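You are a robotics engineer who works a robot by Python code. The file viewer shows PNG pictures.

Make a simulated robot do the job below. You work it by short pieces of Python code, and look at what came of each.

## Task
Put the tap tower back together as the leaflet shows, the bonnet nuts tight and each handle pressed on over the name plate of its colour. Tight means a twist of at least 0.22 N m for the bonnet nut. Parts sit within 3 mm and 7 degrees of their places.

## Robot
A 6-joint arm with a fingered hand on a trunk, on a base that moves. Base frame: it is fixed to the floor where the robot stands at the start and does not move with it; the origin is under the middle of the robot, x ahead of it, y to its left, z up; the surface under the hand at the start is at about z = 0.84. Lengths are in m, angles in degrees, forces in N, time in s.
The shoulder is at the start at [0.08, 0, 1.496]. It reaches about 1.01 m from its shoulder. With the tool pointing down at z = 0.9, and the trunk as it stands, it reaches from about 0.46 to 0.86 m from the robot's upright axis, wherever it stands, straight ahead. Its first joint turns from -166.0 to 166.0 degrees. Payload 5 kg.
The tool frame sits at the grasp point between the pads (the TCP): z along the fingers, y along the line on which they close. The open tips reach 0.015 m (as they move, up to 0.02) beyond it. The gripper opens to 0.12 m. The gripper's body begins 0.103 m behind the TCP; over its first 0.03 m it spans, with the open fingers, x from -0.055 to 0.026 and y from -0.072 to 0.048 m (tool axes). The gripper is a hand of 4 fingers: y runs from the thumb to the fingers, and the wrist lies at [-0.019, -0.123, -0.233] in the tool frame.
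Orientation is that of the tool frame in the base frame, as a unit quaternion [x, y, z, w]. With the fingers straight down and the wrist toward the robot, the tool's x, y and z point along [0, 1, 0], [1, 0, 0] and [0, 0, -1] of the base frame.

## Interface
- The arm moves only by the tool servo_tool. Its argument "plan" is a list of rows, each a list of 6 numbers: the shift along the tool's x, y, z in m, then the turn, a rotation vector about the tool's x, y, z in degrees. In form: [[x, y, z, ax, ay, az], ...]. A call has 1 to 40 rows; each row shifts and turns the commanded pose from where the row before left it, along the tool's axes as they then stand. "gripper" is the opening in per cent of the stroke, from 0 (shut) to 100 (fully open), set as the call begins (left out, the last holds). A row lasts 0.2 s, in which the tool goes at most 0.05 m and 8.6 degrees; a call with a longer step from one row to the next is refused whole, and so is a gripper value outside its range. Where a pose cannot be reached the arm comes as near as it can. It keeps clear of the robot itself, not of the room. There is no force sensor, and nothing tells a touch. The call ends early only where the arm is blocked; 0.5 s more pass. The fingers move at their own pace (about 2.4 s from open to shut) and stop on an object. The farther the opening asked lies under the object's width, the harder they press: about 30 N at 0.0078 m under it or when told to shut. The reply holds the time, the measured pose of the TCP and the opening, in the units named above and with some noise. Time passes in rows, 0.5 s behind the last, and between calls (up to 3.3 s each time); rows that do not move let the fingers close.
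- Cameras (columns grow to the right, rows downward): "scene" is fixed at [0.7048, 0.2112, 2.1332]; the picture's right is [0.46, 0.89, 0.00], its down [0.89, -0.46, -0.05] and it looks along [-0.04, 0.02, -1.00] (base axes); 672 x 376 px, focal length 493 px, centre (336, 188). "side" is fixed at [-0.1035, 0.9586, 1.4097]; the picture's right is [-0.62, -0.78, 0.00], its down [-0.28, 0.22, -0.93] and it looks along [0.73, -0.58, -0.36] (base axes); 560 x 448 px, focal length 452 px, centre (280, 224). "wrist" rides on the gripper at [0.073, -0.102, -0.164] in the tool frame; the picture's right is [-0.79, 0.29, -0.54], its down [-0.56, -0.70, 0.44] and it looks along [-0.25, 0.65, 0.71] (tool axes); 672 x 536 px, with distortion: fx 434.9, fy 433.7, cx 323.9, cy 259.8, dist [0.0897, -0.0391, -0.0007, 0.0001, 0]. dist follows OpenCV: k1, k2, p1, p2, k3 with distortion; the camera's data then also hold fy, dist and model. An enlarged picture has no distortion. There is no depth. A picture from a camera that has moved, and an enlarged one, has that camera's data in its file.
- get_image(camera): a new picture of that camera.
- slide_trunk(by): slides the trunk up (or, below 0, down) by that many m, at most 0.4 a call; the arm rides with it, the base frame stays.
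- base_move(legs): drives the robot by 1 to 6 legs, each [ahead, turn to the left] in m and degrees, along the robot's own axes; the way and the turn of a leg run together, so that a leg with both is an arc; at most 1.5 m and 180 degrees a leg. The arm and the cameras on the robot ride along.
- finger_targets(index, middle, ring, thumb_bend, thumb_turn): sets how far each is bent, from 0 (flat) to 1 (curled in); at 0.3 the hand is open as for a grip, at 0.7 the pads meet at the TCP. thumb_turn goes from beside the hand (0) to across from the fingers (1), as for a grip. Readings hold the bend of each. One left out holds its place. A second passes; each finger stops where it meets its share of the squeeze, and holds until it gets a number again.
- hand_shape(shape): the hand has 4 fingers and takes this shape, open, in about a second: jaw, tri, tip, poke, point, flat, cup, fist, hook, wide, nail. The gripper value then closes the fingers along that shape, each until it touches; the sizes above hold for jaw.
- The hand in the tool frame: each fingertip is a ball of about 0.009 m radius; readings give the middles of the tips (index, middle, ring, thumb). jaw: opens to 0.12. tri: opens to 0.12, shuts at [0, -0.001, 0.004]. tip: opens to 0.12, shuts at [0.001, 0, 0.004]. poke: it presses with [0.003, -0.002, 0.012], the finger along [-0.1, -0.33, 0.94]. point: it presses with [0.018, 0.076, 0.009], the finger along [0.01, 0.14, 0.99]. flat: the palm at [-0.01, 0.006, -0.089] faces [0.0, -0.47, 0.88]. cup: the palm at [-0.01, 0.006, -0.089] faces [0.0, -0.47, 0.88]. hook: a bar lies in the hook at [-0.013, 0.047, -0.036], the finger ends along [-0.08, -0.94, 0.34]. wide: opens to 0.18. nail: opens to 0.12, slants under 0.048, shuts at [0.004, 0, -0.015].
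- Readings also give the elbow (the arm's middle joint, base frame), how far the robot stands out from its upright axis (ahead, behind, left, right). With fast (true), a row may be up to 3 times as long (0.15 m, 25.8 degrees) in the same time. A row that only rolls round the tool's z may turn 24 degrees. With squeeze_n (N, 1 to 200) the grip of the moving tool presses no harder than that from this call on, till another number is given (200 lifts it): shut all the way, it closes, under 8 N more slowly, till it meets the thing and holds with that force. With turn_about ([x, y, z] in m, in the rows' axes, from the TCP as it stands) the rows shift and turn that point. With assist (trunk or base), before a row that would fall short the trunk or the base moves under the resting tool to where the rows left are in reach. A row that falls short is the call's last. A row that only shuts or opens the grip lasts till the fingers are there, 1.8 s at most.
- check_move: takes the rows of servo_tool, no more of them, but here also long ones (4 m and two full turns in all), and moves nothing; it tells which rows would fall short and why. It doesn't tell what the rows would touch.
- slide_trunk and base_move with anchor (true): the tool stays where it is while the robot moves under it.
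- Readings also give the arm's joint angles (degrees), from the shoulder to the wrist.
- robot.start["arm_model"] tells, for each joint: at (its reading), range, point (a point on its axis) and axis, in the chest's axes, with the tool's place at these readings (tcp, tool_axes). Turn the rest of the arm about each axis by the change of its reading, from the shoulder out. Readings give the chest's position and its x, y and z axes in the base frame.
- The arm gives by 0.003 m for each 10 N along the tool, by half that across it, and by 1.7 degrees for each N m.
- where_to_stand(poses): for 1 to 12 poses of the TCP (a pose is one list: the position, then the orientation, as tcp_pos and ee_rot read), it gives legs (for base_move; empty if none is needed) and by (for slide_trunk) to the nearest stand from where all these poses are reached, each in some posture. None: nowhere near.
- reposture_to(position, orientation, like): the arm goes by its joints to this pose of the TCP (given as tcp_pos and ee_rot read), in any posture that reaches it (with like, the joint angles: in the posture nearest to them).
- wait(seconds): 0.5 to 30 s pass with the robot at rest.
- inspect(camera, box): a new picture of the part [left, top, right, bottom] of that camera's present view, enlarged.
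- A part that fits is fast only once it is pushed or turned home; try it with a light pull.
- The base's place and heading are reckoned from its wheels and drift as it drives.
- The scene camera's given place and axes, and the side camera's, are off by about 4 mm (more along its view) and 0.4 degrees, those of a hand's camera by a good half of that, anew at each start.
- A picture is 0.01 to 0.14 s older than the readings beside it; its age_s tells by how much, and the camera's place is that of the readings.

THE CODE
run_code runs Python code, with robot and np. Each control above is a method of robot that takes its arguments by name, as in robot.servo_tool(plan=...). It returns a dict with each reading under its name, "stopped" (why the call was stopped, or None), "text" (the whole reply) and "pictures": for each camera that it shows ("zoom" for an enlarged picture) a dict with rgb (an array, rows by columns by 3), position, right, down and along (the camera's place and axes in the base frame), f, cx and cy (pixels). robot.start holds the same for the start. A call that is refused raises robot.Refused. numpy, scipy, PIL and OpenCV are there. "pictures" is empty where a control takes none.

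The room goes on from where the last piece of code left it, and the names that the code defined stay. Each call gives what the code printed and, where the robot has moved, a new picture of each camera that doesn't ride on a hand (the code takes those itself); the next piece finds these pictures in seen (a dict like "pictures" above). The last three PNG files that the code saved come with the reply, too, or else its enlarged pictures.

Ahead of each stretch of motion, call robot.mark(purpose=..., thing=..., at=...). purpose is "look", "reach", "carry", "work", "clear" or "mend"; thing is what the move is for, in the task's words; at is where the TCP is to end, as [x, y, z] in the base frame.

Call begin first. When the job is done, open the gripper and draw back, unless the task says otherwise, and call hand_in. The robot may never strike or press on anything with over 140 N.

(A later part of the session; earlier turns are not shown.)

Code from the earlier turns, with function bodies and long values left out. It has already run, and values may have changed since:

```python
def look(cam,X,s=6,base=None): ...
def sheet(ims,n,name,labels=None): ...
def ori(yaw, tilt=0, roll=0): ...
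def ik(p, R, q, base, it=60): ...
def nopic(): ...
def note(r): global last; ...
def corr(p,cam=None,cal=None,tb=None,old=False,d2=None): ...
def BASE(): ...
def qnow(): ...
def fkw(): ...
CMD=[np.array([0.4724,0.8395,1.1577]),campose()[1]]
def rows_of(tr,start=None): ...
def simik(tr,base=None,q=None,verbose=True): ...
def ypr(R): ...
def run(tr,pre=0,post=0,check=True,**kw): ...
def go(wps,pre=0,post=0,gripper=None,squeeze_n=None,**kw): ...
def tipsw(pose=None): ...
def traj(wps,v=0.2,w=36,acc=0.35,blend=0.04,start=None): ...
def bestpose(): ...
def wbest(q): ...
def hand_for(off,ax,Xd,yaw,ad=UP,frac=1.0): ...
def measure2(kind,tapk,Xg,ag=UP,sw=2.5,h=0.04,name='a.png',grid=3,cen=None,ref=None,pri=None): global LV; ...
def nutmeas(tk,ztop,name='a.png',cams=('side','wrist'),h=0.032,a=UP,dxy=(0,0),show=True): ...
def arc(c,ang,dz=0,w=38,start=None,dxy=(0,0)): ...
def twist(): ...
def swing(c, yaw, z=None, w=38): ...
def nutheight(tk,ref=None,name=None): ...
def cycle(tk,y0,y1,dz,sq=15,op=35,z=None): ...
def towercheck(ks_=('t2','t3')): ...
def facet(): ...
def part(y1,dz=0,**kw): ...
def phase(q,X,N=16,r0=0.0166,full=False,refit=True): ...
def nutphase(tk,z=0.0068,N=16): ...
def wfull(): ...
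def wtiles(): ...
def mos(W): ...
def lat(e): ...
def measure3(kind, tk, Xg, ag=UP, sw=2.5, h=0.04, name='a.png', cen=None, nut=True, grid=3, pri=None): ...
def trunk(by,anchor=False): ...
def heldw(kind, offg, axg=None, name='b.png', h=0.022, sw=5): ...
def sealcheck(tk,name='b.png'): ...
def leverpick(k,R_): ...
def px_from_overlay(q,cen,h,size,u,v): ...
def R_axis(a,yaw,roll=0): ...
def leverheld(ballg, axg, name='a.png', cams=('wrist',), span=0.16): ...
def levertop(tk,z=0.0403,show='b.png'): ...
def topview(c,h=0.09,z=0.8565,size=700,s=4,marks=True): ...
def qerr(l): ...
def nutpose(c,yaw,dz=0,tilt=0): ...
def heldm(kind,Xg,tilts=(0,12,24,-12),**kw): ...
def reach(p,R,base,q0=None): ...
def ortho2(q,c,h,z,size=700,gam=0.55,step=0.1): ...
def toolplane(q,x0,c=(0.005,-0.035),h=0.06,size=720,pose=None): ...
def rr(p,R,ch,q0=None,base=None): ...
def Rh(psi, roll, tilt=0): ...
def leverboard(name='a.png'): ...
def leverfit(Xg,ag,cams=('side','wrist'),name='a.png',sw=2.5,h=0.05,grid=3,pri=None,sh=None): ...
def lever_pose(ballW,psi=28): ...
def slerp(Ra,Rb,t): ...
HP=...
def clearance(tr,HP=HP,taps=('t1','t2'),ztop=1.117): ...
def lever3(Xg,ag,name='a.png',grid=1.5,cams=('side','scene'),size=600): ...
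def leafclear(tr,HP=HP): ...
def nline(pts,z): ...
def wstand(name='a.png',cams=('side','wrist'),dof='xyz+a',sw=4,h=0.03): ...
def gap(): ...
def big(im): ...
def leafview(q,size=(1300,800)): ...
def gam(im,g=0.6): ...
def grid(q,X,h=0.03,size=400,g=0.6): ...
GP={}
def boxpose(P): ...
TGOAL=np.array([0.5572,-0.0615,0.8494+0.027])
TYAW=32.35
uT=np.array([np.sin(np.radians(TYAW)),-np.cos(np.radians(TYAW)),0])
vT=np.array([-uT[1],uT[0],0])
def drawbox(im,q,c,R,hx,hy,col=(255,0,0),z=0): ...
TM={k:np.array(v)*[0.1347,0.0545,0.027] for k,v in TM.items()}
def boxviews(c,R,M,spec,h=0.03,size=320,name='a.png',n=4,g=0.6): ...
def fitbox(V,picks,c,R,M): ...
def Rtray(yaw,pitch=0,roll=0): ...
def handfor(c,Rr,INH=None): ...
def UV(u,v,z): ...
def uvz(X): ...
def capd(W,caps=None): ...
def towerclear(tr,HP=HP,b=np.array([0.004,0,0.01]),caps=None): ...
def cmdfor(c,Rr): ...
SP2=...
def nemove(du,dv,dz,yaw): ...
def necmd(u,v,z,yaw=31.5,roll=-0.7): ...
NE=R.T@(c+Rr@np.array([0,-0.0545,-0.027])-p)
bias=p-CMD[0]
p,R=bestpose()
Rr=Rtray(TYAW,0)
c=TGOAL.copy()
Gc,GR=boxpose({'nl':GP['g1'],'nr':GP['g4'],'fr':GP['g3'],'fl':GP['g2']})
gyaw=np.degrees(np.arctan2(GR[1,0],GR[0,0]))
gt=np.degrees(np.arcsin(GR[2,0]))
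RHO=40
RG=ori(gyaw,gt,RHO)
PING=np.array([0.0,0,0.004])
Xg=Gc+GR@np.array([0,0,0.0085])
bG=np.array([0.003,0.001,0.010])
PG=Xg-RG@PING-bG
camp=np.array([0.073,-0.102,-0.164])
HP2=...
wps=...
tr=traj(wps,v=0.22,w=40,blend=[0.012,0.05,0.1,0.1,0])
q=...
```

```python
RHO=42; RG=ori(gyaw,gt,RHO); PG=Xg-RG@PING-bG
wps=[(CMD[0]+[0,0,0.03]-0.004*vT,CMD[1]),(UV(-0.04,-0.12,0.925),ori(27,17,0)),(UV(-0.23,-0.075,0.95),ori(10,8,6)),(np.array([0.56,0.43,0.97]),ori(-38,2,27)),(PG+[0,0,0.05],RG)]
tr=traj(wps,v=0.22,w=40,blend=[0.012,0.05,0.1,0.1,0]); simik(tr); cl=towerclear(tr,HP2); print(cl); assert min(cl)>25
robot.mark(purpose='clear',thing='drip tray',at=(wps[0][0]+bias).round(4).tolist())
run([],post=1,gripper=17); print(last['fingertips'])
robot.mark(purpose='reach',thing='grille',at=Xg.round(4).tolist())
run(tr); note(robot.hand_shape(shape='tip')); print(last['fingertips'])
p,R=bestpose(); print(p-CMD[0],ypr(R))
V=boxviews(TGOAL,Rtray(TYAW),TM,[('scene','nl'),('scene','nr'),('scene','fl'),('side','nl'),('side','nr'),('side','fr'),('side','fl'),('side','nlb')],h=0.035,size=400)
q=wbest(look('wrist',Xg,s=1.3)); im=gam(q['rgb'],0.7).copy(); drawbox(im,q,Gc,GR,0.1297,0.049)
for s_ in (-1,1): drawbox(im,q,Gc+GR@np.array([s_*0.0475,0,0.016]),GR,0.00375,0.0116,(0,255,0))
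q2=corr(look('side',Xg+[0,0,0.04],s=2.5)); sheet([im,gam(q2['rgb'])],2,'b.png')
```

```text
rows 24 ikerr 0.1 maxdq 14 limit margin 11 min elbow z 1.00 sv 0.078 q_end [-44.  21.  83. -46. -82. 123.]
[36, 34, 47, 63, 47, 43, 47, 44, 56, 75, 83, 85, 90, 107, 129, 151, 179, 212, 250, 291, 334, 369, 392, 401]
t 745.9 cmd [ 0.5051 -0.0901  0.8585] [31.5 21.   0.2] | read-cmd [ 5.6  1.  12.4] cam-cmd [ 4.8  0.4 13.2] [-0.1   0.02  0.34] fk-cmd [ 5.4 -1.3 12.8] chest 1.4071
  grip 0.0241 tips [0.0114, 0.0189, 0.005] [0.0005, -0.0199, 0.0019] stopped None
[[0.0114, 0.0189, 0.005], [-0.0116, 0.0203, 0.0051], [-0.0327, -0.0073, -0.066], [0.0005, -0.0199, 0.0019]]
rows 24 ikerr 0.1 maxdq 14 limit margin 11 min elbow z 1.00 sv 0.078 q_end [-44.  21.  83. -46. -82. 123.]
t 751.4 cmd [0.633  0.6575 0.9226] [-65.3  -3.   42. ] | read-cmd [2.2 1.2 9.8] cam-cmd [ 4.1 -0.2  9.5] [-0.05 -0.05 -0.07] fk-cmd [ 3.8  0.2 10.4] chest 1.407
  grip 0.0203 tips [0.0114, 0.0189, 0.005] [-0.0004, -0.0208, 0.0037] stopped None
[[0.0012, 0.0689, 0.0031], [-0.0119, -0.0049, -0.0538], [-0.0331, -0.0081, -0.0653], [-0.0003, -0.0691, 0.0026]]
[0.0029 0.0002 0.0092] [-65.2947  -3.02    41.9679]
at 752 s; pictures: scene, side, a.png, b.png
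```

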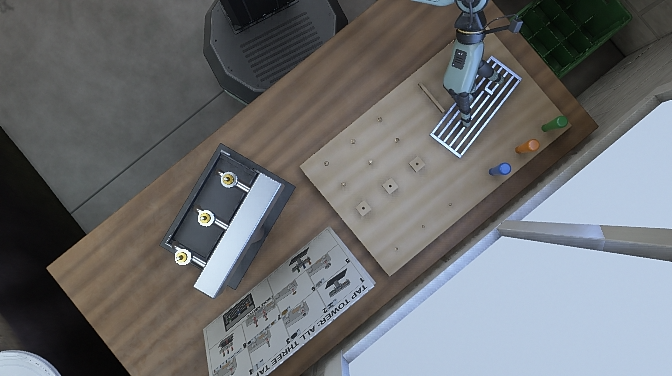

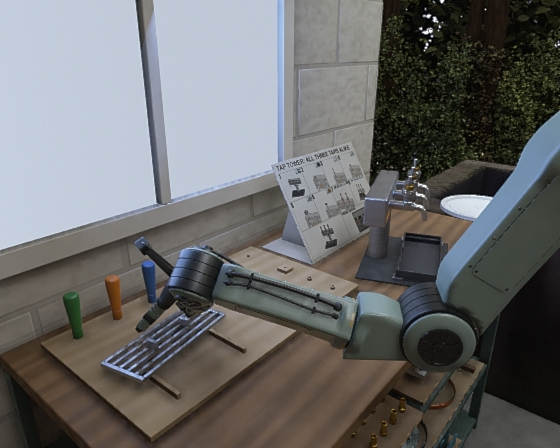

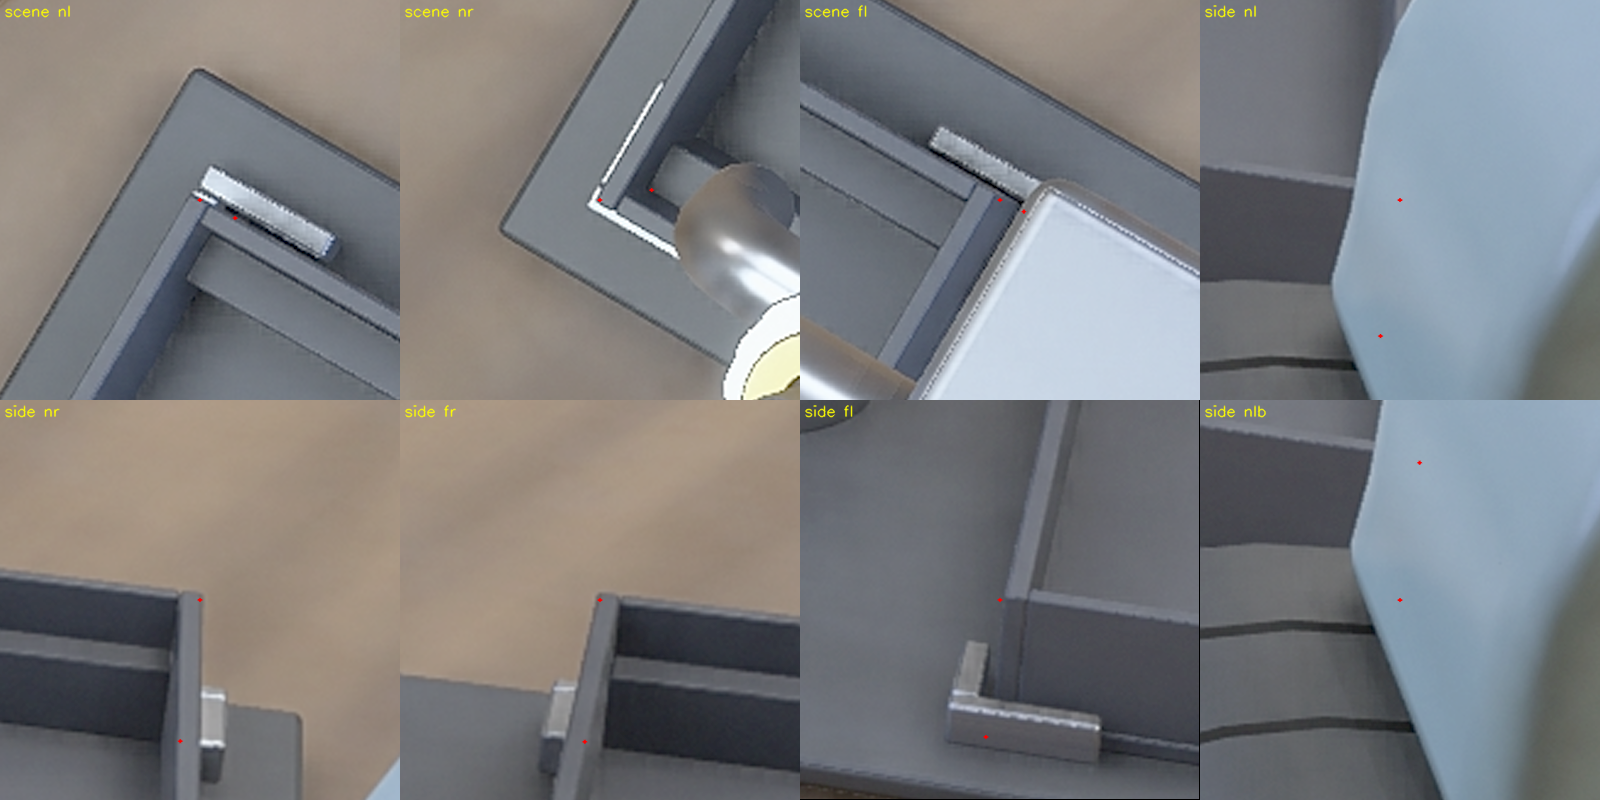

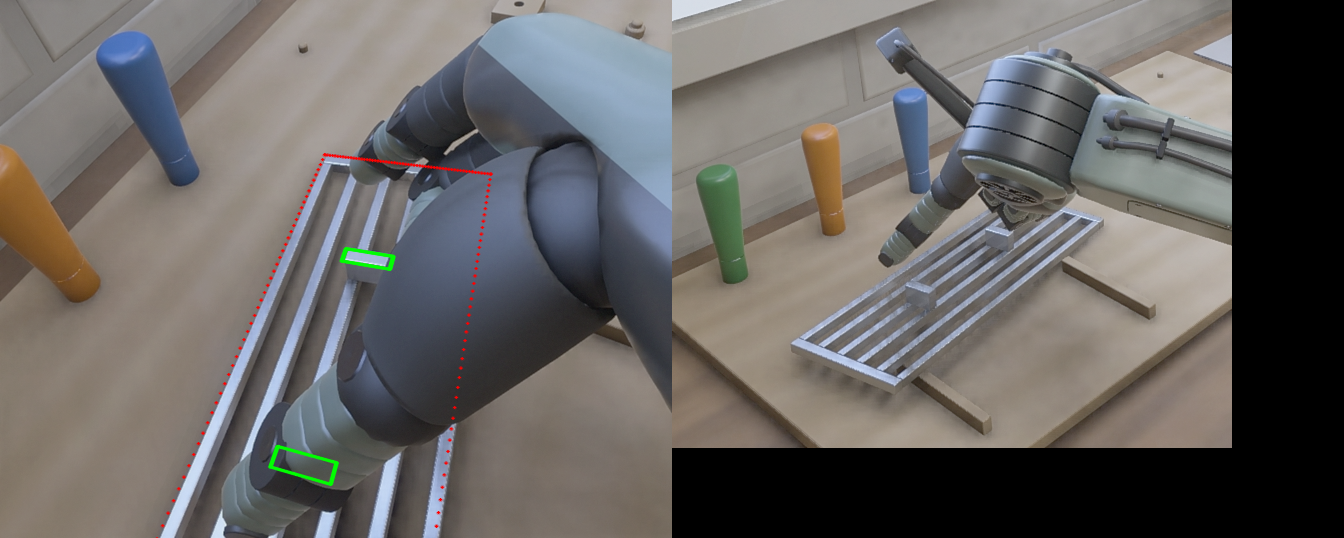

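```python
Xg=Gc+GR@np.array([0,-0.0004,0.0095]); PING=np.array([0.0005,0,0.003]); bG=np.array([0.0028,0.0002,0.0098])
PG=Xg-RG@PING-bG
go([(PG,RG)],v=0.04,post=2)
p,R=bestpose(); print(p-CMD[0],last['chest axes'][0][2])
for t in tipsw((p,R)): print((GR.T@(t-Gc)).round(4))
TA=Gc+GR@np.array([-0.055,0,0.01]); TBb=Gc+GR@np.array([0.055,0,0.01])
sheet([grid(corr(look('side',TA,s=6)),TA,0.04,450,0.7),grid(corr(look('scene',TA,s=6)),TA,0.04,450,0.7),grid(corr(look('scene',TBb,s=6)),TBb,0.04,450,0.7),grid(wbest(look('wrist',TBb,s=2.5)),TBb,0.04,450,0.7),grid(wbest(look('wrist',TA,s=2)),TA,0.04,450,0.7),grid(corr(look('side',Xg,s=4)),Xg,0.12,450,0.7)],3,'a.png')
```

```text
rows 7 ikerr 0.1 maxdq 2 limit margin 34 min elbow z 1.04 sv 0.124 q_end [-44.  21.  75. -48. -76. 129.]
t 754.2 cmd [0.6331 0.6582 0.8727] [-65.3  -3.   42. ] | read-cmd [6.1 1.1 8.7] cam-cmd [4.6 1.1 8.3] [0.02 0.09 0.17] fk-cmd [ 5.1 -0.4 10.4] chest 1.407
  grip 0.1153 tips [0.0002, 0.0694, 0.003] [0.0003, -0.0695, 0.002] stopped None
[0.0052 0.0005 0.0093] -0.0001
[0.0702 0.0017 0.0087]
[-0.0036 -0.0466  0.0445]
[-0.0073 -0.0687  0.0374]
[-0.0687  0.0011  0.0097]
at 754 s; pictures: scene, side, a.png
```

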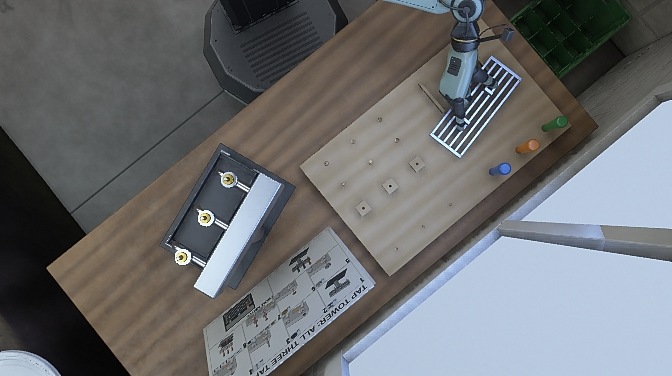

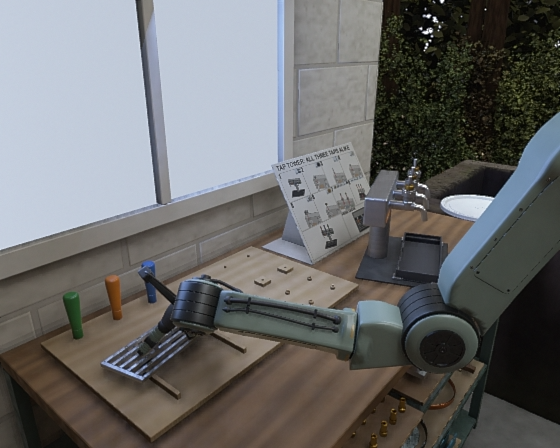

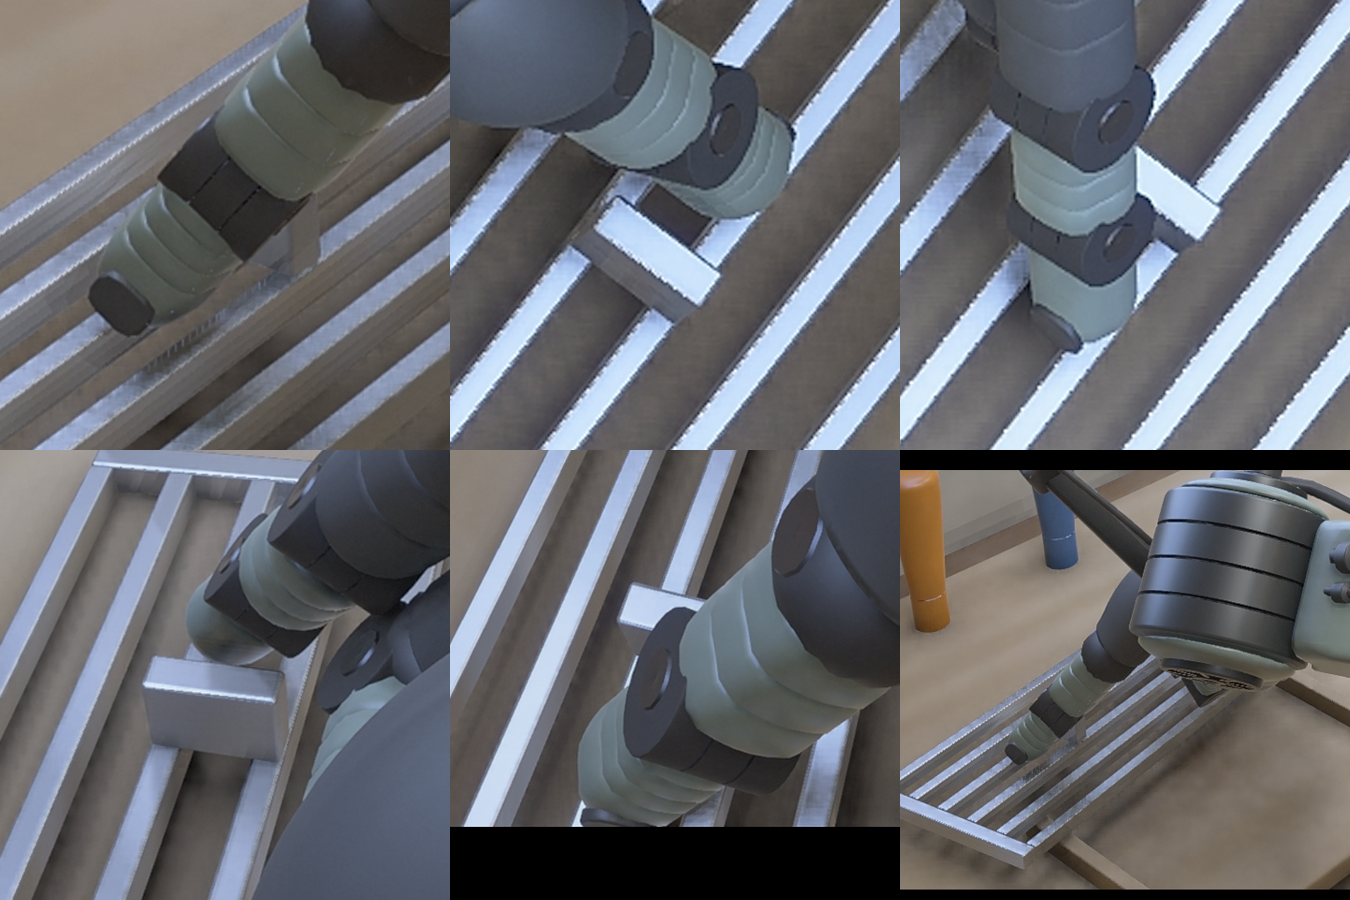

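```python
run([],post=2,gripper=0,squeeze_n=18); print(last['fingertips'],last['grip_width'],last['bend'])
p,R=bestpose()
for t in tipsw((p,R)): print((GR.T@(t-Gc)).round(4))
GM={'nl':[-1,-1,0],'nr':[1,-1,0],'fr':[1,1,0],'fl':[-1,1,0],'nlb':[-1,-1,-1],'nrb':[1,-1,-1],'frb':[1,1,-1],'flb':[-1,1,-1]}
GM={k:np.array(v)*[0.1297,0.049,0.008] for k,v in GM.items()}
GS=[('scene','nl'),('scene','nr'),('scene','fr'),('scene','fl'),('side','nl'),('side','fl'),('wrist','fr'),('wrist','fl')]
V=boxviews(Gc,GR,GM,GS,g=0.9,name='b.png')
sheet([grid(corr(look('side',TA,s=6)),TA,0.04,450,0.7),grid(corr(look('scene',TA,s=6)),TA,0.04,450,0.7),grid(corr(look('scene',TBb,s=6)),TBb,0.04,450,0.7),grid(wbest(look('wrist',TBb,s=2.5)),TBb,0.04,450,0.7)],4,'a.png')
```

```text
t 755.9 cmd [0.6331 0.6582 0.8727] [-65.3  -3.   42. ] | read-cmd [6.4 0.9 8.8] cam-cmd [4.7 0.9 8.3] [0.08 0.15 0.22] fk-cmd [ 5.5 -0.5 10.8] chest 1.407
  grip 0.0994 tips [0.0003, 0.0593, 0.0051] [-0.0002, -0.0583, 0.0039] stopped None
[[0.0003, 0.0593, 0.0051], [-0.0112, -0.0036, -0.0657], [-0.0328, -0.0079, -0.0726], [-0.0002, -0.0583, 0.0039]] 0.0994 [0.36, 0.98, 0.99, 0.39, 0.98]
[0.0603 0.0035 0.0073]
[-0.0023 -0.0524  0.0525]
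[-0.0066 -0.0731  0.0432]
[-0.0573  0.0021  0.0082]
at 756 s; pictures: scene, side, b.png, a.png
```

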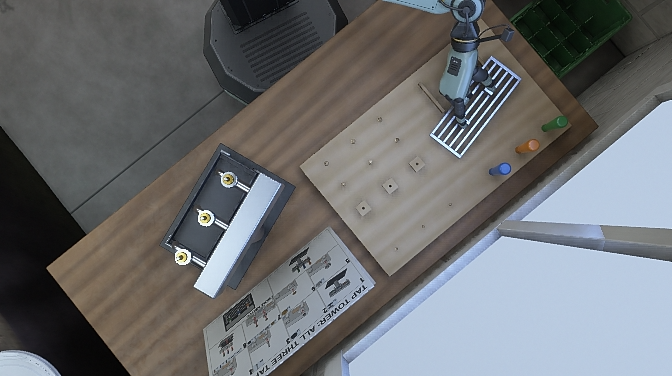

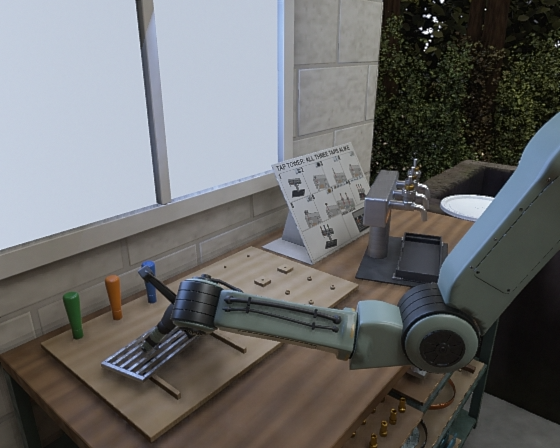

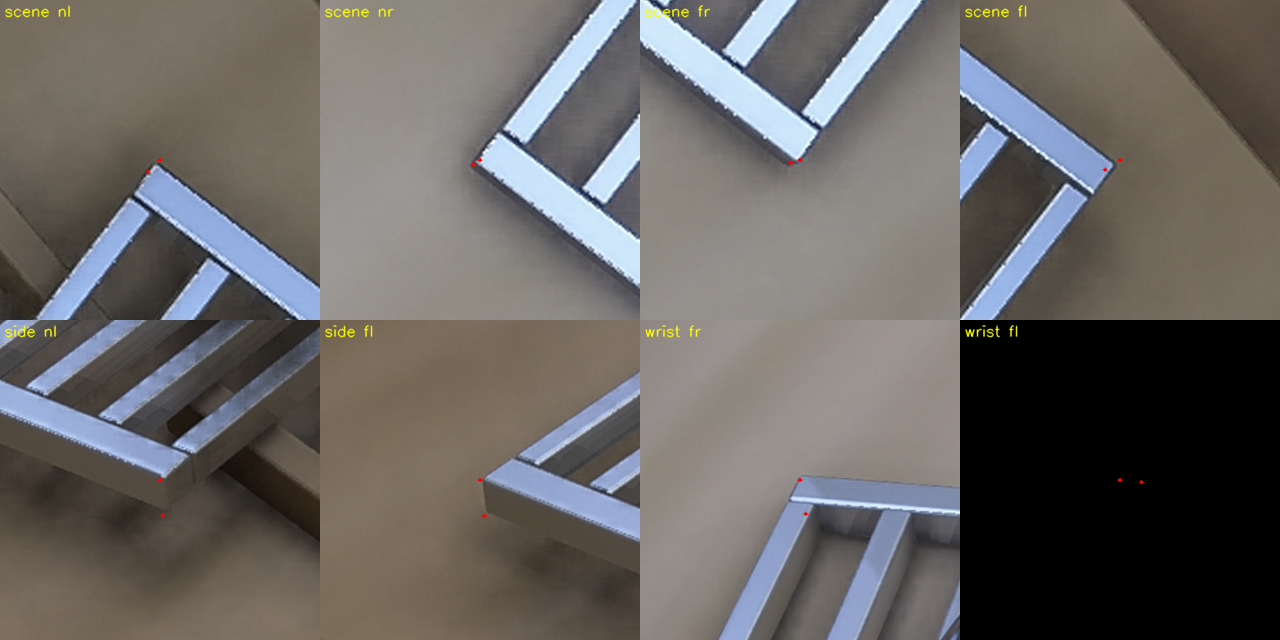

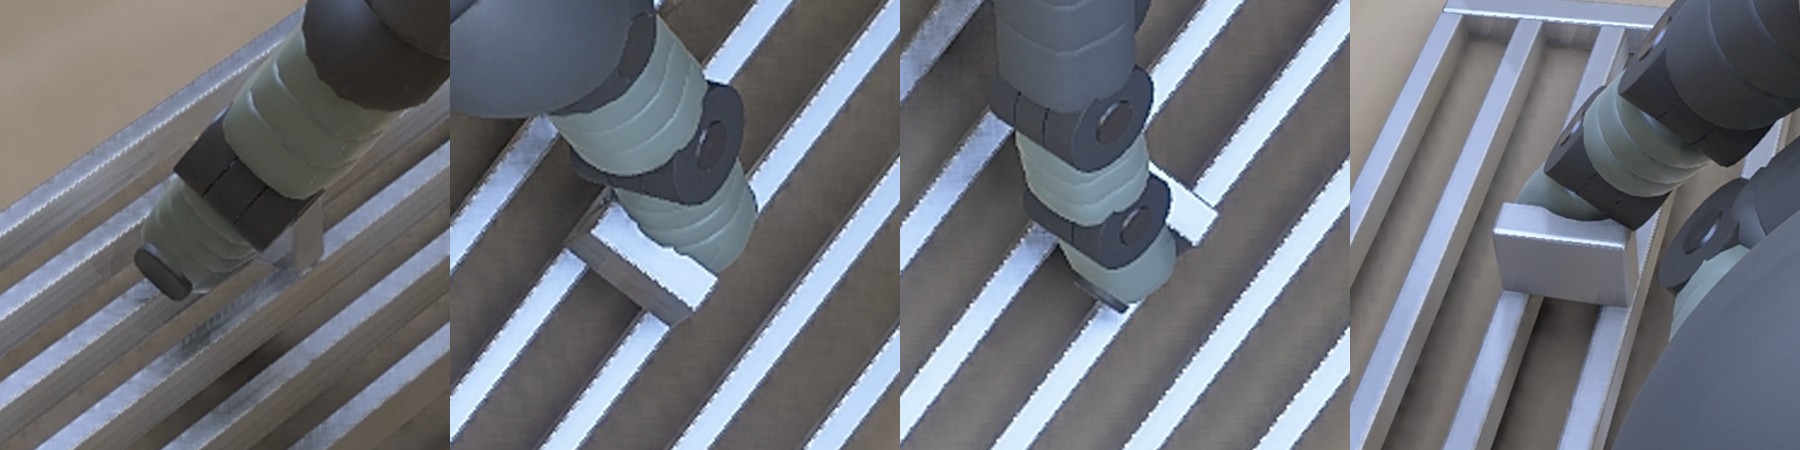

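```python
c0=Gc+GR@np.array([0.001,0,0]); INH=(R.T@(c0-p),R.T@GR)
robot.mark(purpose='carry',thing='grille',at=UV(0,0,0.885).round(4).tolist())
go([(CMD[0]+[0,0,0.025],ori(gyaw,-0.5,RHO))],v=0.03,post=1); print(last['fingertips'],last['grip_width'])
p,R=bestpose(); c=p+R@INH[0]; Rr=R@INH[1]
GS=[('scene','nl'),('scene','nr'),('scene','fr'),('scene','fl'),('side','nl'),('side','fl'),('wrist','fr'),('side','nr')]
V=boxviews(c,Rr,GM,GS,g=0.9,name='b.png',size=400,h=0.035)
TA=c+Rr@np.array([-0.055,0,0.01]); TBb=c+Rr@np.array([0.055,0,0.01])
sheet([grid(corr(look('side',TA,s=6)),TA,0.04,450,0.7),grid(corr(look('scene',TA,s=6)),TA,0.04,450,0.7),grid(corr(look('scene',TBb,s=6)),TBb,0.04,450,0.7),grid(wbest(look('wrist',TBb,s=2.5)),TBb,0.04,450,0.7)],4,'a.png')
```

```text
rows 5 ikerr 0.0 maxdq 1 limit margin 36 min elbow z 1.04 sv 0.125 q_end [-45.  21.  78. -50. -79. 126.]
t 757.4 cmd [0.6331 0.6582 0.8977] [-65.3  -0.5  42. ] | read-cmd [2.4 0.7 7.7] cam-cmd [3.5 0.4 8.3] [ 0.05 -0.    0.07] fk-cmd [3.2 1.  9.4] chest 1.4076
  grip 0.0988 tips [0.0003, 0.0593, 0.0051] [0.0008, -0.0574, 0.0041] stopped None
[[0.0003, 0.0593, 0.0051], [-0.0109, -0.0038, -0.0696], [-0.0328, -0.0054, -0.078], [0.0008, -0.0574, 0.0041]] 0.0988
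at 757 s; pictures: scene, side, b.png, a.png
```

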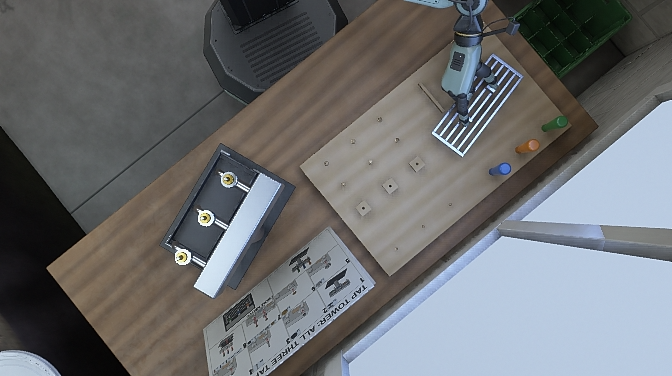

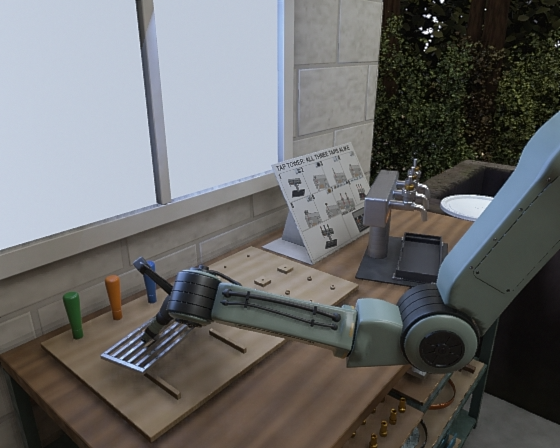

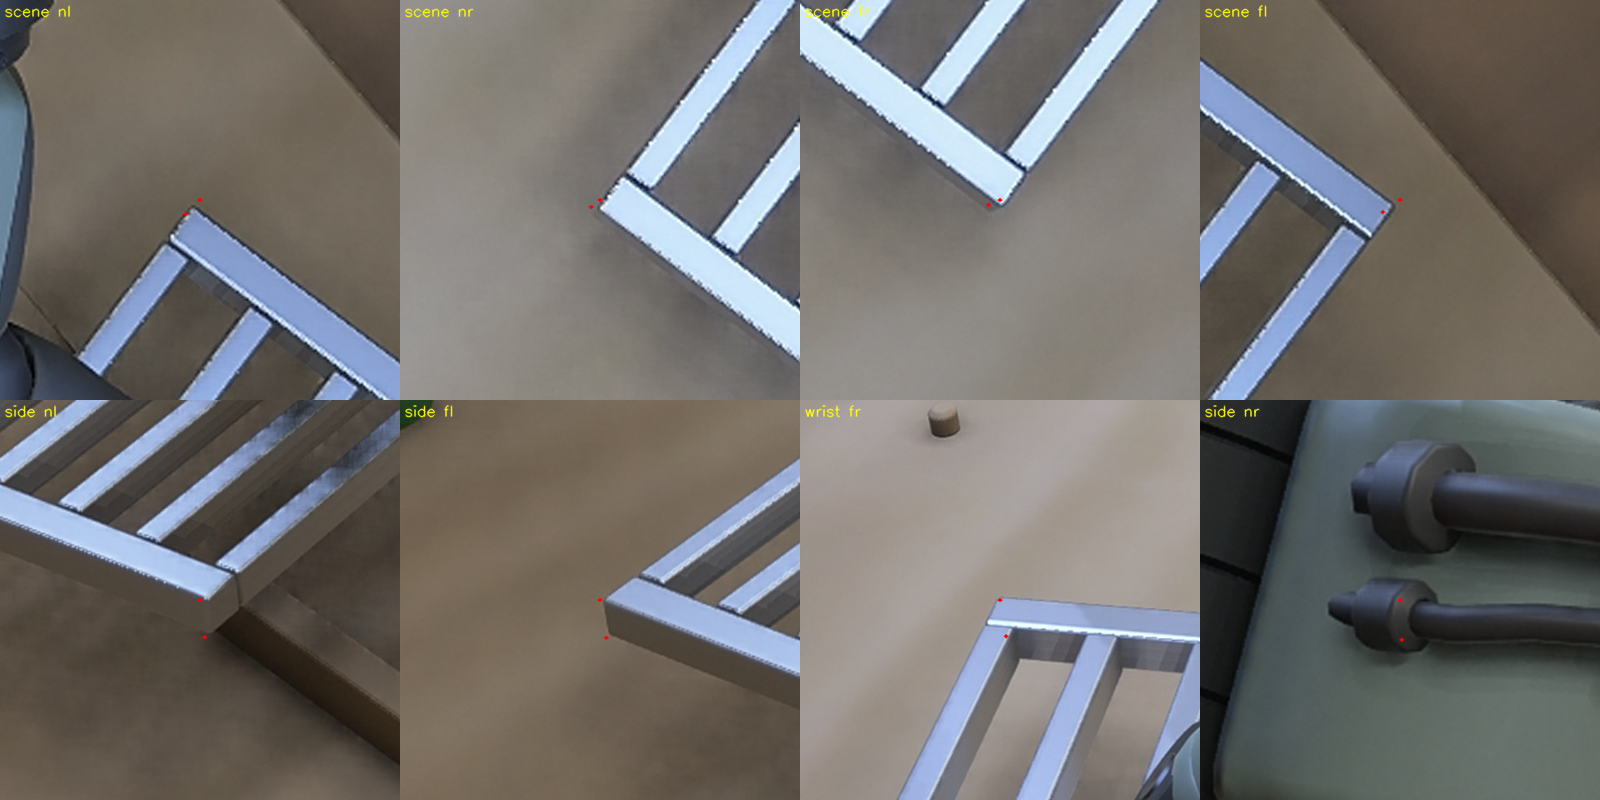

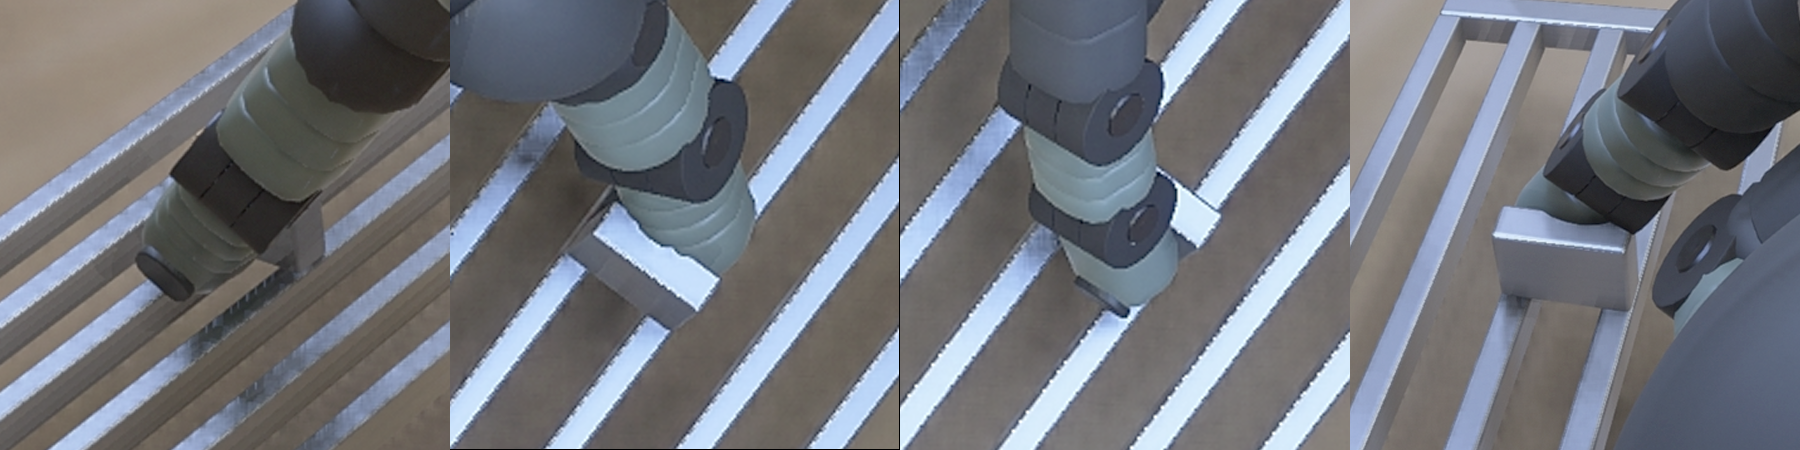

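```python
c,Rr=fitbox(V,[('scene nl','nl',194,206),('scene nr','nr',201,208),('scene fr','fr',203,205),('scene fl','fl',195,205),('side nl','nl',207,201),('side fl','fl',205,201),('wrist fr','fr',201,197)],c,Rr,GM)
INH=(R.T@(c-p),R.T@Rr); bias=np.array([0.004,0.0,0.009]); dRb=np.eye(3)
HOV=cmdfor(UV(0,-0.001,0.895),Rtray(TYAW)); print(HOV[0],ypr(HOV[1]))
wps=[cmdfor(np.array([0.60,0.55,0.92]),Rtray(26)),cmdfor(UV(-0.25,-0.035,0.915),Rtray(31)),cmdfor(UV(-0.03,-0.025,0.905),Rtray(TYAW)),HOV]
tr=traj(wps,v=0.17,w=25,acc=0.25,blend=[0.06,0.10,0.02,0]); simik(tr); print(towerclear(tr,HP2))
GPTS=np.array([[a*0.1297,b*0.049,z] for a in np.linspace(-1,1,12) for b in (-1,1) for z in (0,-0.008)])
print([round(capd(p_+bias+(INH[0]+GPTS@INH[1].T)@R_.T)*1e3) for p_,R_ in tr]); print([round(float((p_+bias+(INH[0]+GPTS@INH[1].T)@R_.T)[:,2].min()),3) for p_,R_ in tr])
q=qnow()
for p_,R_ in tr[::3]:
    q,e,ps,s=ik(p_,R_,q,BASE()); print(p_.round(3),np.degrees(q).round(),round(s,3),np.round(ps[2],2))
nopic()
```

```text
res [0.  0.3 0.4 0.2 0.2 0.1 0.6]
c [0.6369 0.6584 0.8948] yaw 24.87 pitch(far up) 0.11 roll(right up) -0.2
[ 0.5515 -0.0615  0.8975] [-57.7175  -0.3493  41.8279]
rows 28 ikerr 0.1 maxdq 13 limit margin 15 min elbow z 1.00 sv 0.061 q_end [ 53.  13.  90.  33. -61.  14.]
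[400, 386, 364, 337, 312, 288, 268, 247, 226, 207, 186, 169, 151, 136, 128, 125, 124, 103, 83, 64, 52, 51, 48, 47, 48, 37, 34, 35]
[385, 370, 345, 314, 283, 254, 227, 202, 179, 160, 145, 131, 117, 103, 95, 88, 90, 101, 91, 89, 89, 81, 78, 77, 74, 64, 54, 51]
[0.888, 0.892, 0.897, 0.904, 0.908, 0.911, 0.911, 0.911, 0.911, 0.91, 0.91, 0.91, 0.909, 0.909, 0.908, 0.908, 0.908, 0.907, 0.906, 0.905, 0.903, 0.902, 0.9, 0.899, 0.897, 0.893, 0.889, 0.887]
[0.631 0.652 0.899] [-44.  20.  80. -49. -79. 125.] 0.13 [0.18 0.45 1.04]
[0.606 0.583 0.914] [-40.  11.  96. -47. -80. 117.] 0.141 [0.15 0.4  1.02]
[0.567 0.493 0.922] [-33.  -1. 112. -42. -78. 108.] 0.131 [0.08 0.34 1.  ]
[0.523 0.404 0.921] [-22. -13. 123. -36. -70. 100.] 0.105 [0.01 0.3  1.  ]
[0.479 0.315 0.92 ] [ -3. -23. 130. -22. -58.  83.] 0.074 [-0.06  0.32  1.02]
[0.435 0.226 0.919] [ 25. -27. 132.   6. -52.  49.] 0.061 [-0.08  0.39  1.03]
[0.415 0.13  0.917] [ 51. -20. 128.  29. -62.  21.] 0.088 [-0.01  0.41  1.01]
[0.453 0.04  0.912] [ 56.  -6. 115.  33. -67.  16.] 0.115 [0.06 0.33 1.  ]
[ 0.51  -0.04   0.908] [ 56.   8.  99.  34. -65.  14.] 0.122 [0.11 0.25 1.01]
[ 0.552 -0.062  0.897] [ 53.  13.  90.  33. -61.  14.] 0.117 [0.14 0.22 1.02]
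at 757 s; pictures: n.png
```

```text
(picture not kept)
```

```python
wps=[cmdfor(np.array([0.645,0.45,0.92]),Rtray(30)),cmdfor(UV(-0.265,0.19,0.915),Rtray(38)),cmdfor(UV(-0.215,-0.01,0.91),Rtray(38)),cmdfor(UV(-0.03,-0.012,0.902),Rtray(TYAW)),HOV]
tr=traj(wps,v=0.17,w=25,acc=0.25,blend=[0.08,0.08,0.07,0.02,0]); simik(tr); print(towerclear(tr,HP2))
print([round(capd(p_+bias+(INH[0]+GPTS@INH[1].T)@R_.T)*1e3) for p_,R_ in tr]); print(leafclear(tr,INH[0]+GPTS@INH[1].T))
q=qnow()
for p_,R_ in tr[::3]:
    q,e,ps,s=ik(p_,R_,q,BASE()); print(p_.round(3),np.degrees(q).round(),round(s,3),np.round(ps[2],2))
print(robot.check_move(plan=rows_of(tr))['text']); nopic()
```

```text
rows 27 ikerr 0.1 maxdq 8 limit margin 24 min elbow z 1.00 sv 0.090 q_end [ 53.  13.  90.  33. -61.  14.]
[399, 381, 354, 319, 284, 250, 216, 183, 153, 128, 104, 84, 67, 52, 45, 41, 57, 58, 46, 30, 28, 31, 36, 35, 32, 33, 35]
[385, 369, 343, 311, 280, 248, 217, 187, 159, 133, 110, 92, 83, 84, 83, 86, 80, 74, 69, 62, 55, 55, 58, 61, 58, 53, 51]
[345, 329, 304, 272, 241, 211, 182, 158, 138, 115, 93, 77, 73, 83, 104, 127, 153, 179, 199, 208, 204, 194, 185, 175, 164, 153, 149]
[0.633 0.651 0.899] [-44.  20.  80. -49. -79. 125.] 0.129 [0.18 0.45 1.04]
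[0.636 0.575 0.908] [-37.  13.  92. -45. -76. 115.] 0.136 [0.16 0.4  1.02]
[0.636 0.475 0.918] [-24.   5. 104. -36. -69. 101.] 0.126 [0.12 0.36 1.01]
[0.613 0.377 0.921] [ -9.  -3. 113. -23. -62.  83.] 0.108 [0.08 0.33 1.  ]
[0.573 0.284 0.918] [  9.  -9. 119.  -3. -57.  60.] 0.093 [0.03 0.33 1.  ]
[0.513 0.203 0.915] [ 29. -13. 122.  17. -58.  37.] 0.091 [0.01 0.35 1.  ]
[0.452 0.124 0.913] [ 49. -13. 122.  33. -66.  17.] 0.104 [0.02 0.37 1.  ]
[0.481 0.03  0.908] [ 54.  -2. 110.  34. -67.  14.] 0.12 [0.07 0.3  1.  ]
[ 0.533 -0.047  0.902] [ 54.  10.  95.  33. -63.  15.] 0.12 [0.12 0.24 1.01]
every row is in reach
fingertips at the last pose, as now bent (base frame): [[0.59, -0.109, 0.902], [0.509, -0.088, 0.95], [0.489, -0.098, 0.943], [0.528, -0.012, 0.904]]
at 757 s; pictures: scene, side, n.png
```

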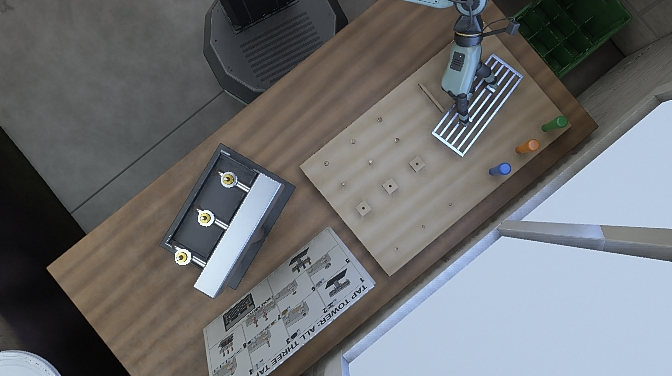

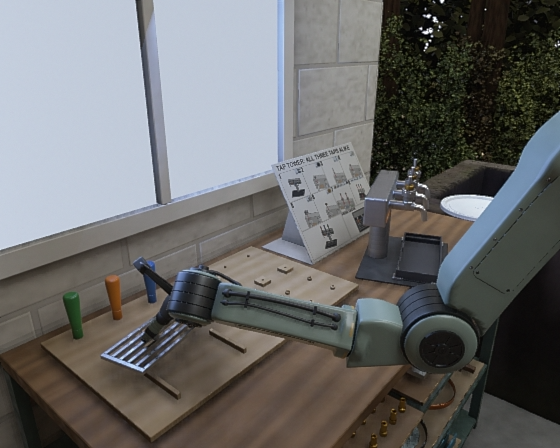

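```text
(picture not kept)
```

```python
run(tr,post=1); print(last['fingertips'],last['grip_width']); assert last['grip_width']>0.09
p,R=bestpose(); c=p+R@INH[0]; Rr=R@INH[1]; print(uvz(c))
GS=[('scene','nl'),('scene','nr'),('scene','fl'),('wrist','fr'),('side','nl'),('side','fl'),('side','fr'),('side','nr')]
V=boxviews(c,Rr,GM,GS,g=0.75,name='b.png',size=400,h=0.03)
q=wbest(look('wrist',c,s=1.0)); q2=corr(look('side',c+[0,0,0.06],s=2.5)); sheet([gam(q['rgb']),gam(q2['rgb'])],2,'a.png')
```

```text
rows 27 ikerr 0.1 maxdq 8 limit margin 24 min elbow z 1.00 sv 0.090 q_end [ 53.  13.  90.  33. -61.  14.]
t 763.1 cmd [ 0.5515 -0.0615  0.8975] [-57.7  -0.3  41.8] | read-cmd [3.6 0.7 9. ] cam-cmd [4.3 0.3 7.1] [-0.03 -0.06  0.24] fk-cmd [ 3.7 -0.6  9.5] chest 1.408
  grip 0.0985 tips [0.0003, 0.0593, 0.0051] [0.0008, -0.0574, 0.0041] stopped None
[[0.0003, 0.0593, 0.0051], [-0.0109, -0.0038, -0.0696], [-0.0328, -0.0054, -0.078], [0.0008, -0.0574, 0.0041]] 0.0985
[-0.0001 -0.0011  0.8946]
at 763 s; pictures: scene, side, b.png, a.png
```

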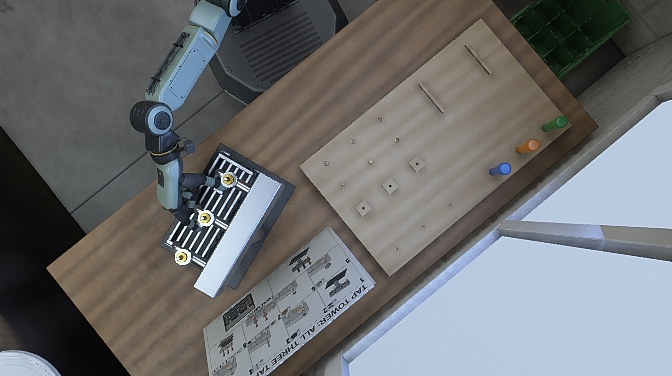

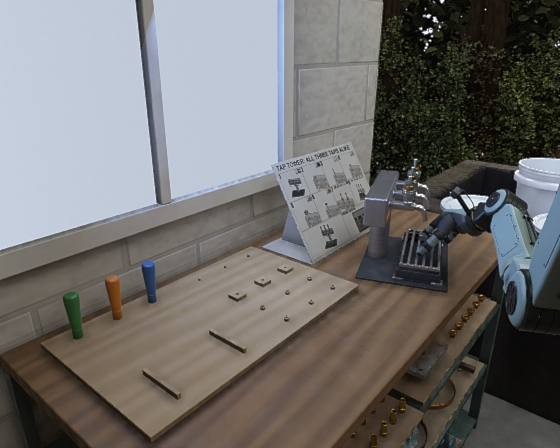

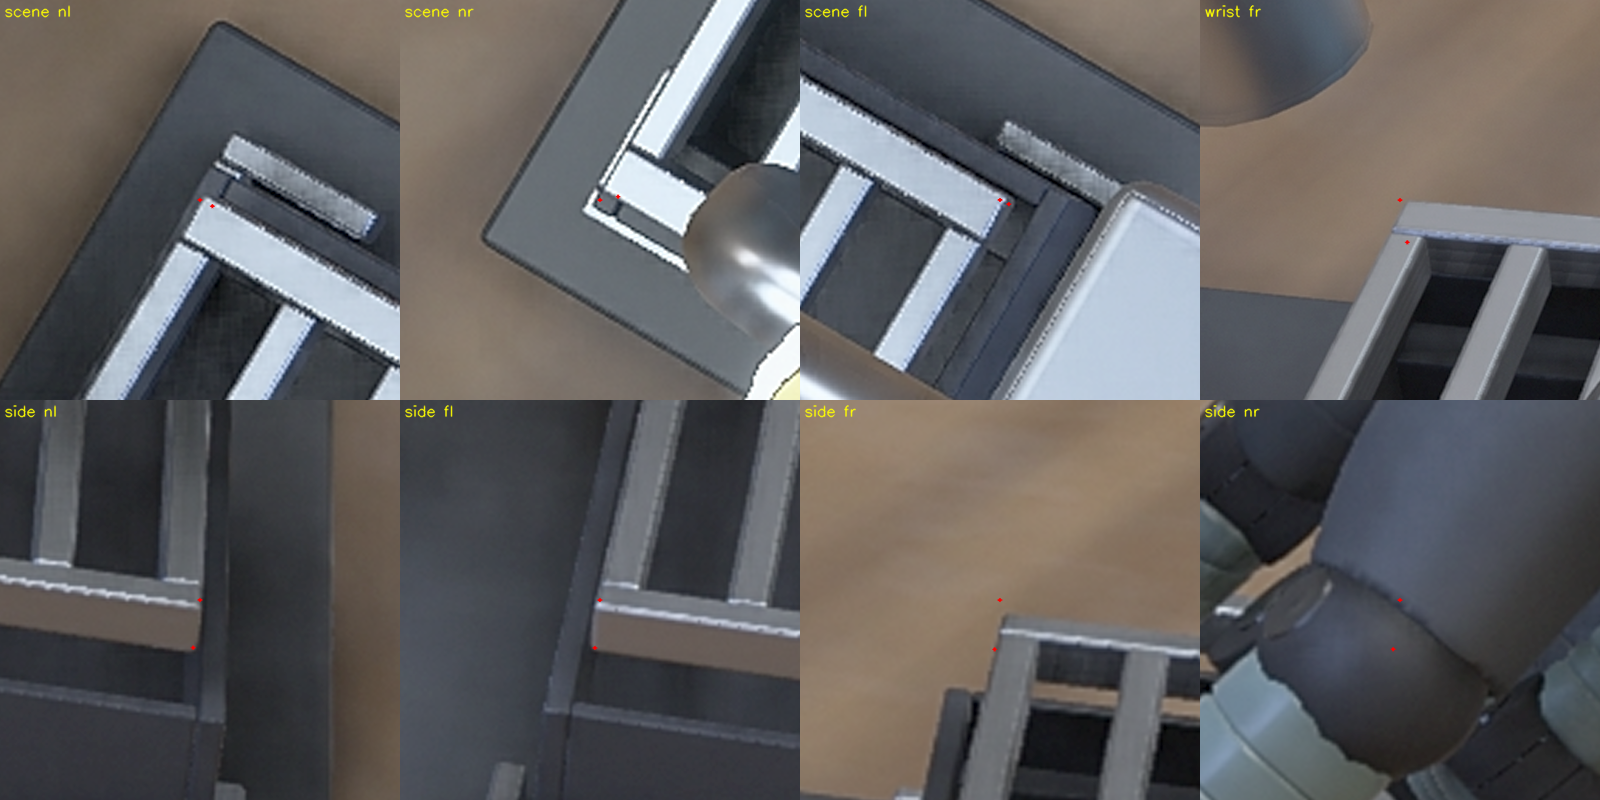

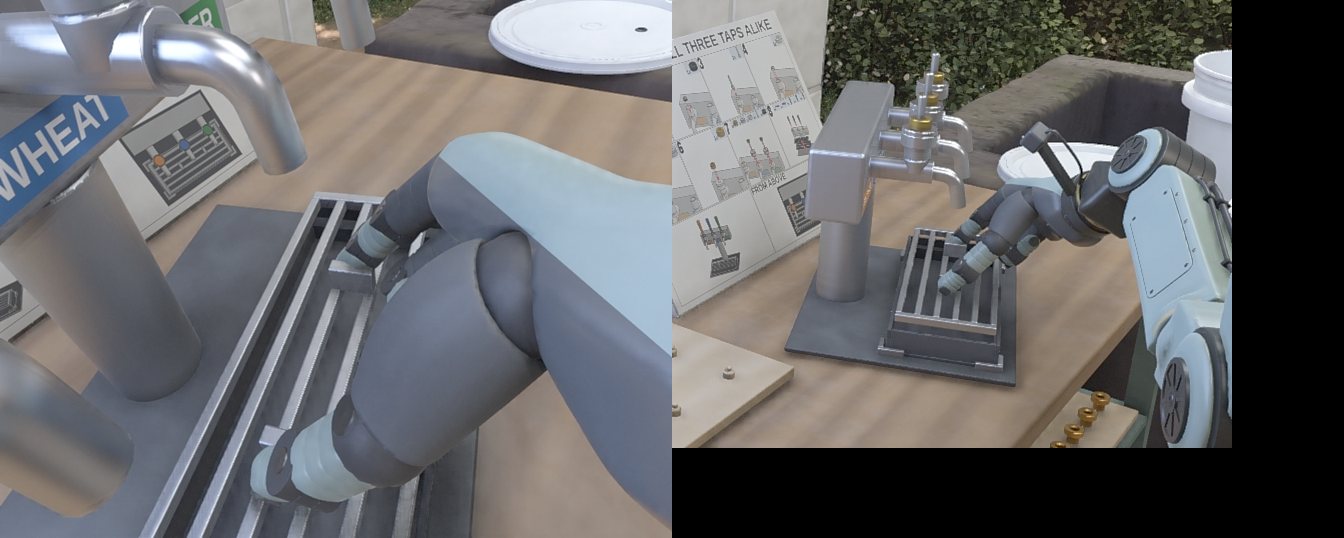

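```python
c,Rr=fitbox(V,[('scene nl','nl',204,197),('scene nr','nr',202,187),('scene fl','fl',209,201),('wrist fr','fr',207,202),('side nl','nl',200,206),('side nl','nlb',195,251),('side fl','fl',196,206),('side fl','flb',192,248),('side fr','fr',205,215)],c,Rr,GM)
Tc2,TR2=fitbox(V,[('scene nl','nl',212,169),('scene nr','nr',192,207),('scene fl','fl',266,199),('side nl','nl',225,323),('side fl','fl',144,313),('side fr','fr',147,289)],TGOAL,Rtray(TYAW),TM)
print(uvz(c),uvz(Tc2))
print({k:(TR2.T@(c+Rr@GM[k]-Tc2)).round(4) for k in GM if k.endswith('b')})
INH=(R.T@(c-p),R.T@Rr); nopic()
```

```text
res [0.3 0.5 0.8 1.2 0.4 0.6 0.4 0.5 0.7]
c [ 0.5555 -0.0616  0.8938] yaw 32.22 pitch(far up) -0.06 roll(right up) -0.14
res [0.  0.2 0.2 0.3 0.6 0.2]
c [ 0.5567 -0.0619  0.8774] yaw 32.67 pitch(far up) -0.12 roll(right up) 0.16
[-0.0009 -0.0015  0.8938] [ 0.     -0.0006  0.8774]
{'nlb': array([-0.131 , -0.0488,  0.009 ]), 'nrb': array([ 0.1284, -0.0508,  0.0077]), 'frb': array([0.1292, 0.0472, 0.0078]), 'flb': array([-0.1302,  0.0492,  0.0091])}
at 763 s; pictures: n.png
```

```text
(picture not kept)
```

```python
bias=p-CMD[0]; dRb=R@CMD[1].T
def gcmd(du,dv,zb,pitch,roll,yaw=32.6):
    Rr_=Rtray(yaw,pitch,roll); cb=np.r_[(Tc2+du*uT+dv*vT)[:2],Tc2[2]+zb]   # centre of the underside
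    return cmdfor(cb+0.008*Rr_[:,2],Rr_)
G1=gcmd(-0.0018,-0.0012,0.002,-2.5,-1.5); print(G1[0]-CMD[0],ypr(G1[1]),towerclear([G1],HP2))
go([G1],v=0.012,w=4,post=1); print(last['fingertips'],last['grip_width'],last['chest axes'][0][2])
p,R=bestpose(); c=p+R@INH[0]; Rr=R@INH[1]
print({k:(TR2.T@(c+Rr@GM[k]-Tc2)).round(4) for k in GM if k.endswith('b')})
GS=[('scene','nl'),('scene','nr'),('scene','fl'),('wrist','fr'),('side','nl'),('side','fl'),('side','fr')]
V=boxviews(c,Rr,GM,GS,g=0.65,name='b.png',size=400,h=0.025)
```

```text
[ 0.0002  0.0006 -0.0064] [-57.4114  -1.7143  39.3883] [36]
rows 7 ikerr 0.0 maxdq 1 limit margin 53 min elbow z 1.02 sv 0.117 q_end [ 52.  14.  90.  30. -62.  16.]
t 764.8 cmd [ 0.5517 -0.0609  0.8911] [-57.4  -1.7  39.4] | read-cmd [4.3 0.2 8.5] cam-cmd [ 4.1 -0.4  8.3] [-0.1  -0.15  0.28] fk-cmd [ 4.6 -0.6  9.7] chest 1.408
  grip 0.0985 tips [0.0003, 0.0593, 0.0051] [0.0008, -0.0574, 0.0041] stopped None
[[0.0003, 0.0593, 0.0051], [-0.0109, -0.0038, -0.0696], [-0.0328, -0.0054, -0.078], [0.0008, -0.0574, 0.0041]] 0.0985 -0.0002
{'nlb': array([-0.1309, -0.0497,  0.0079]), 'nrb': array([ 0.1284, -0.0501,  0.0006]), 'frb': array([ 0.1285,  0.0478, -0.0033]), 'flb': array([-0.1308,  0.0482,  0.004 ])}
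at 765 s; pictures: scene, side, b.png
```

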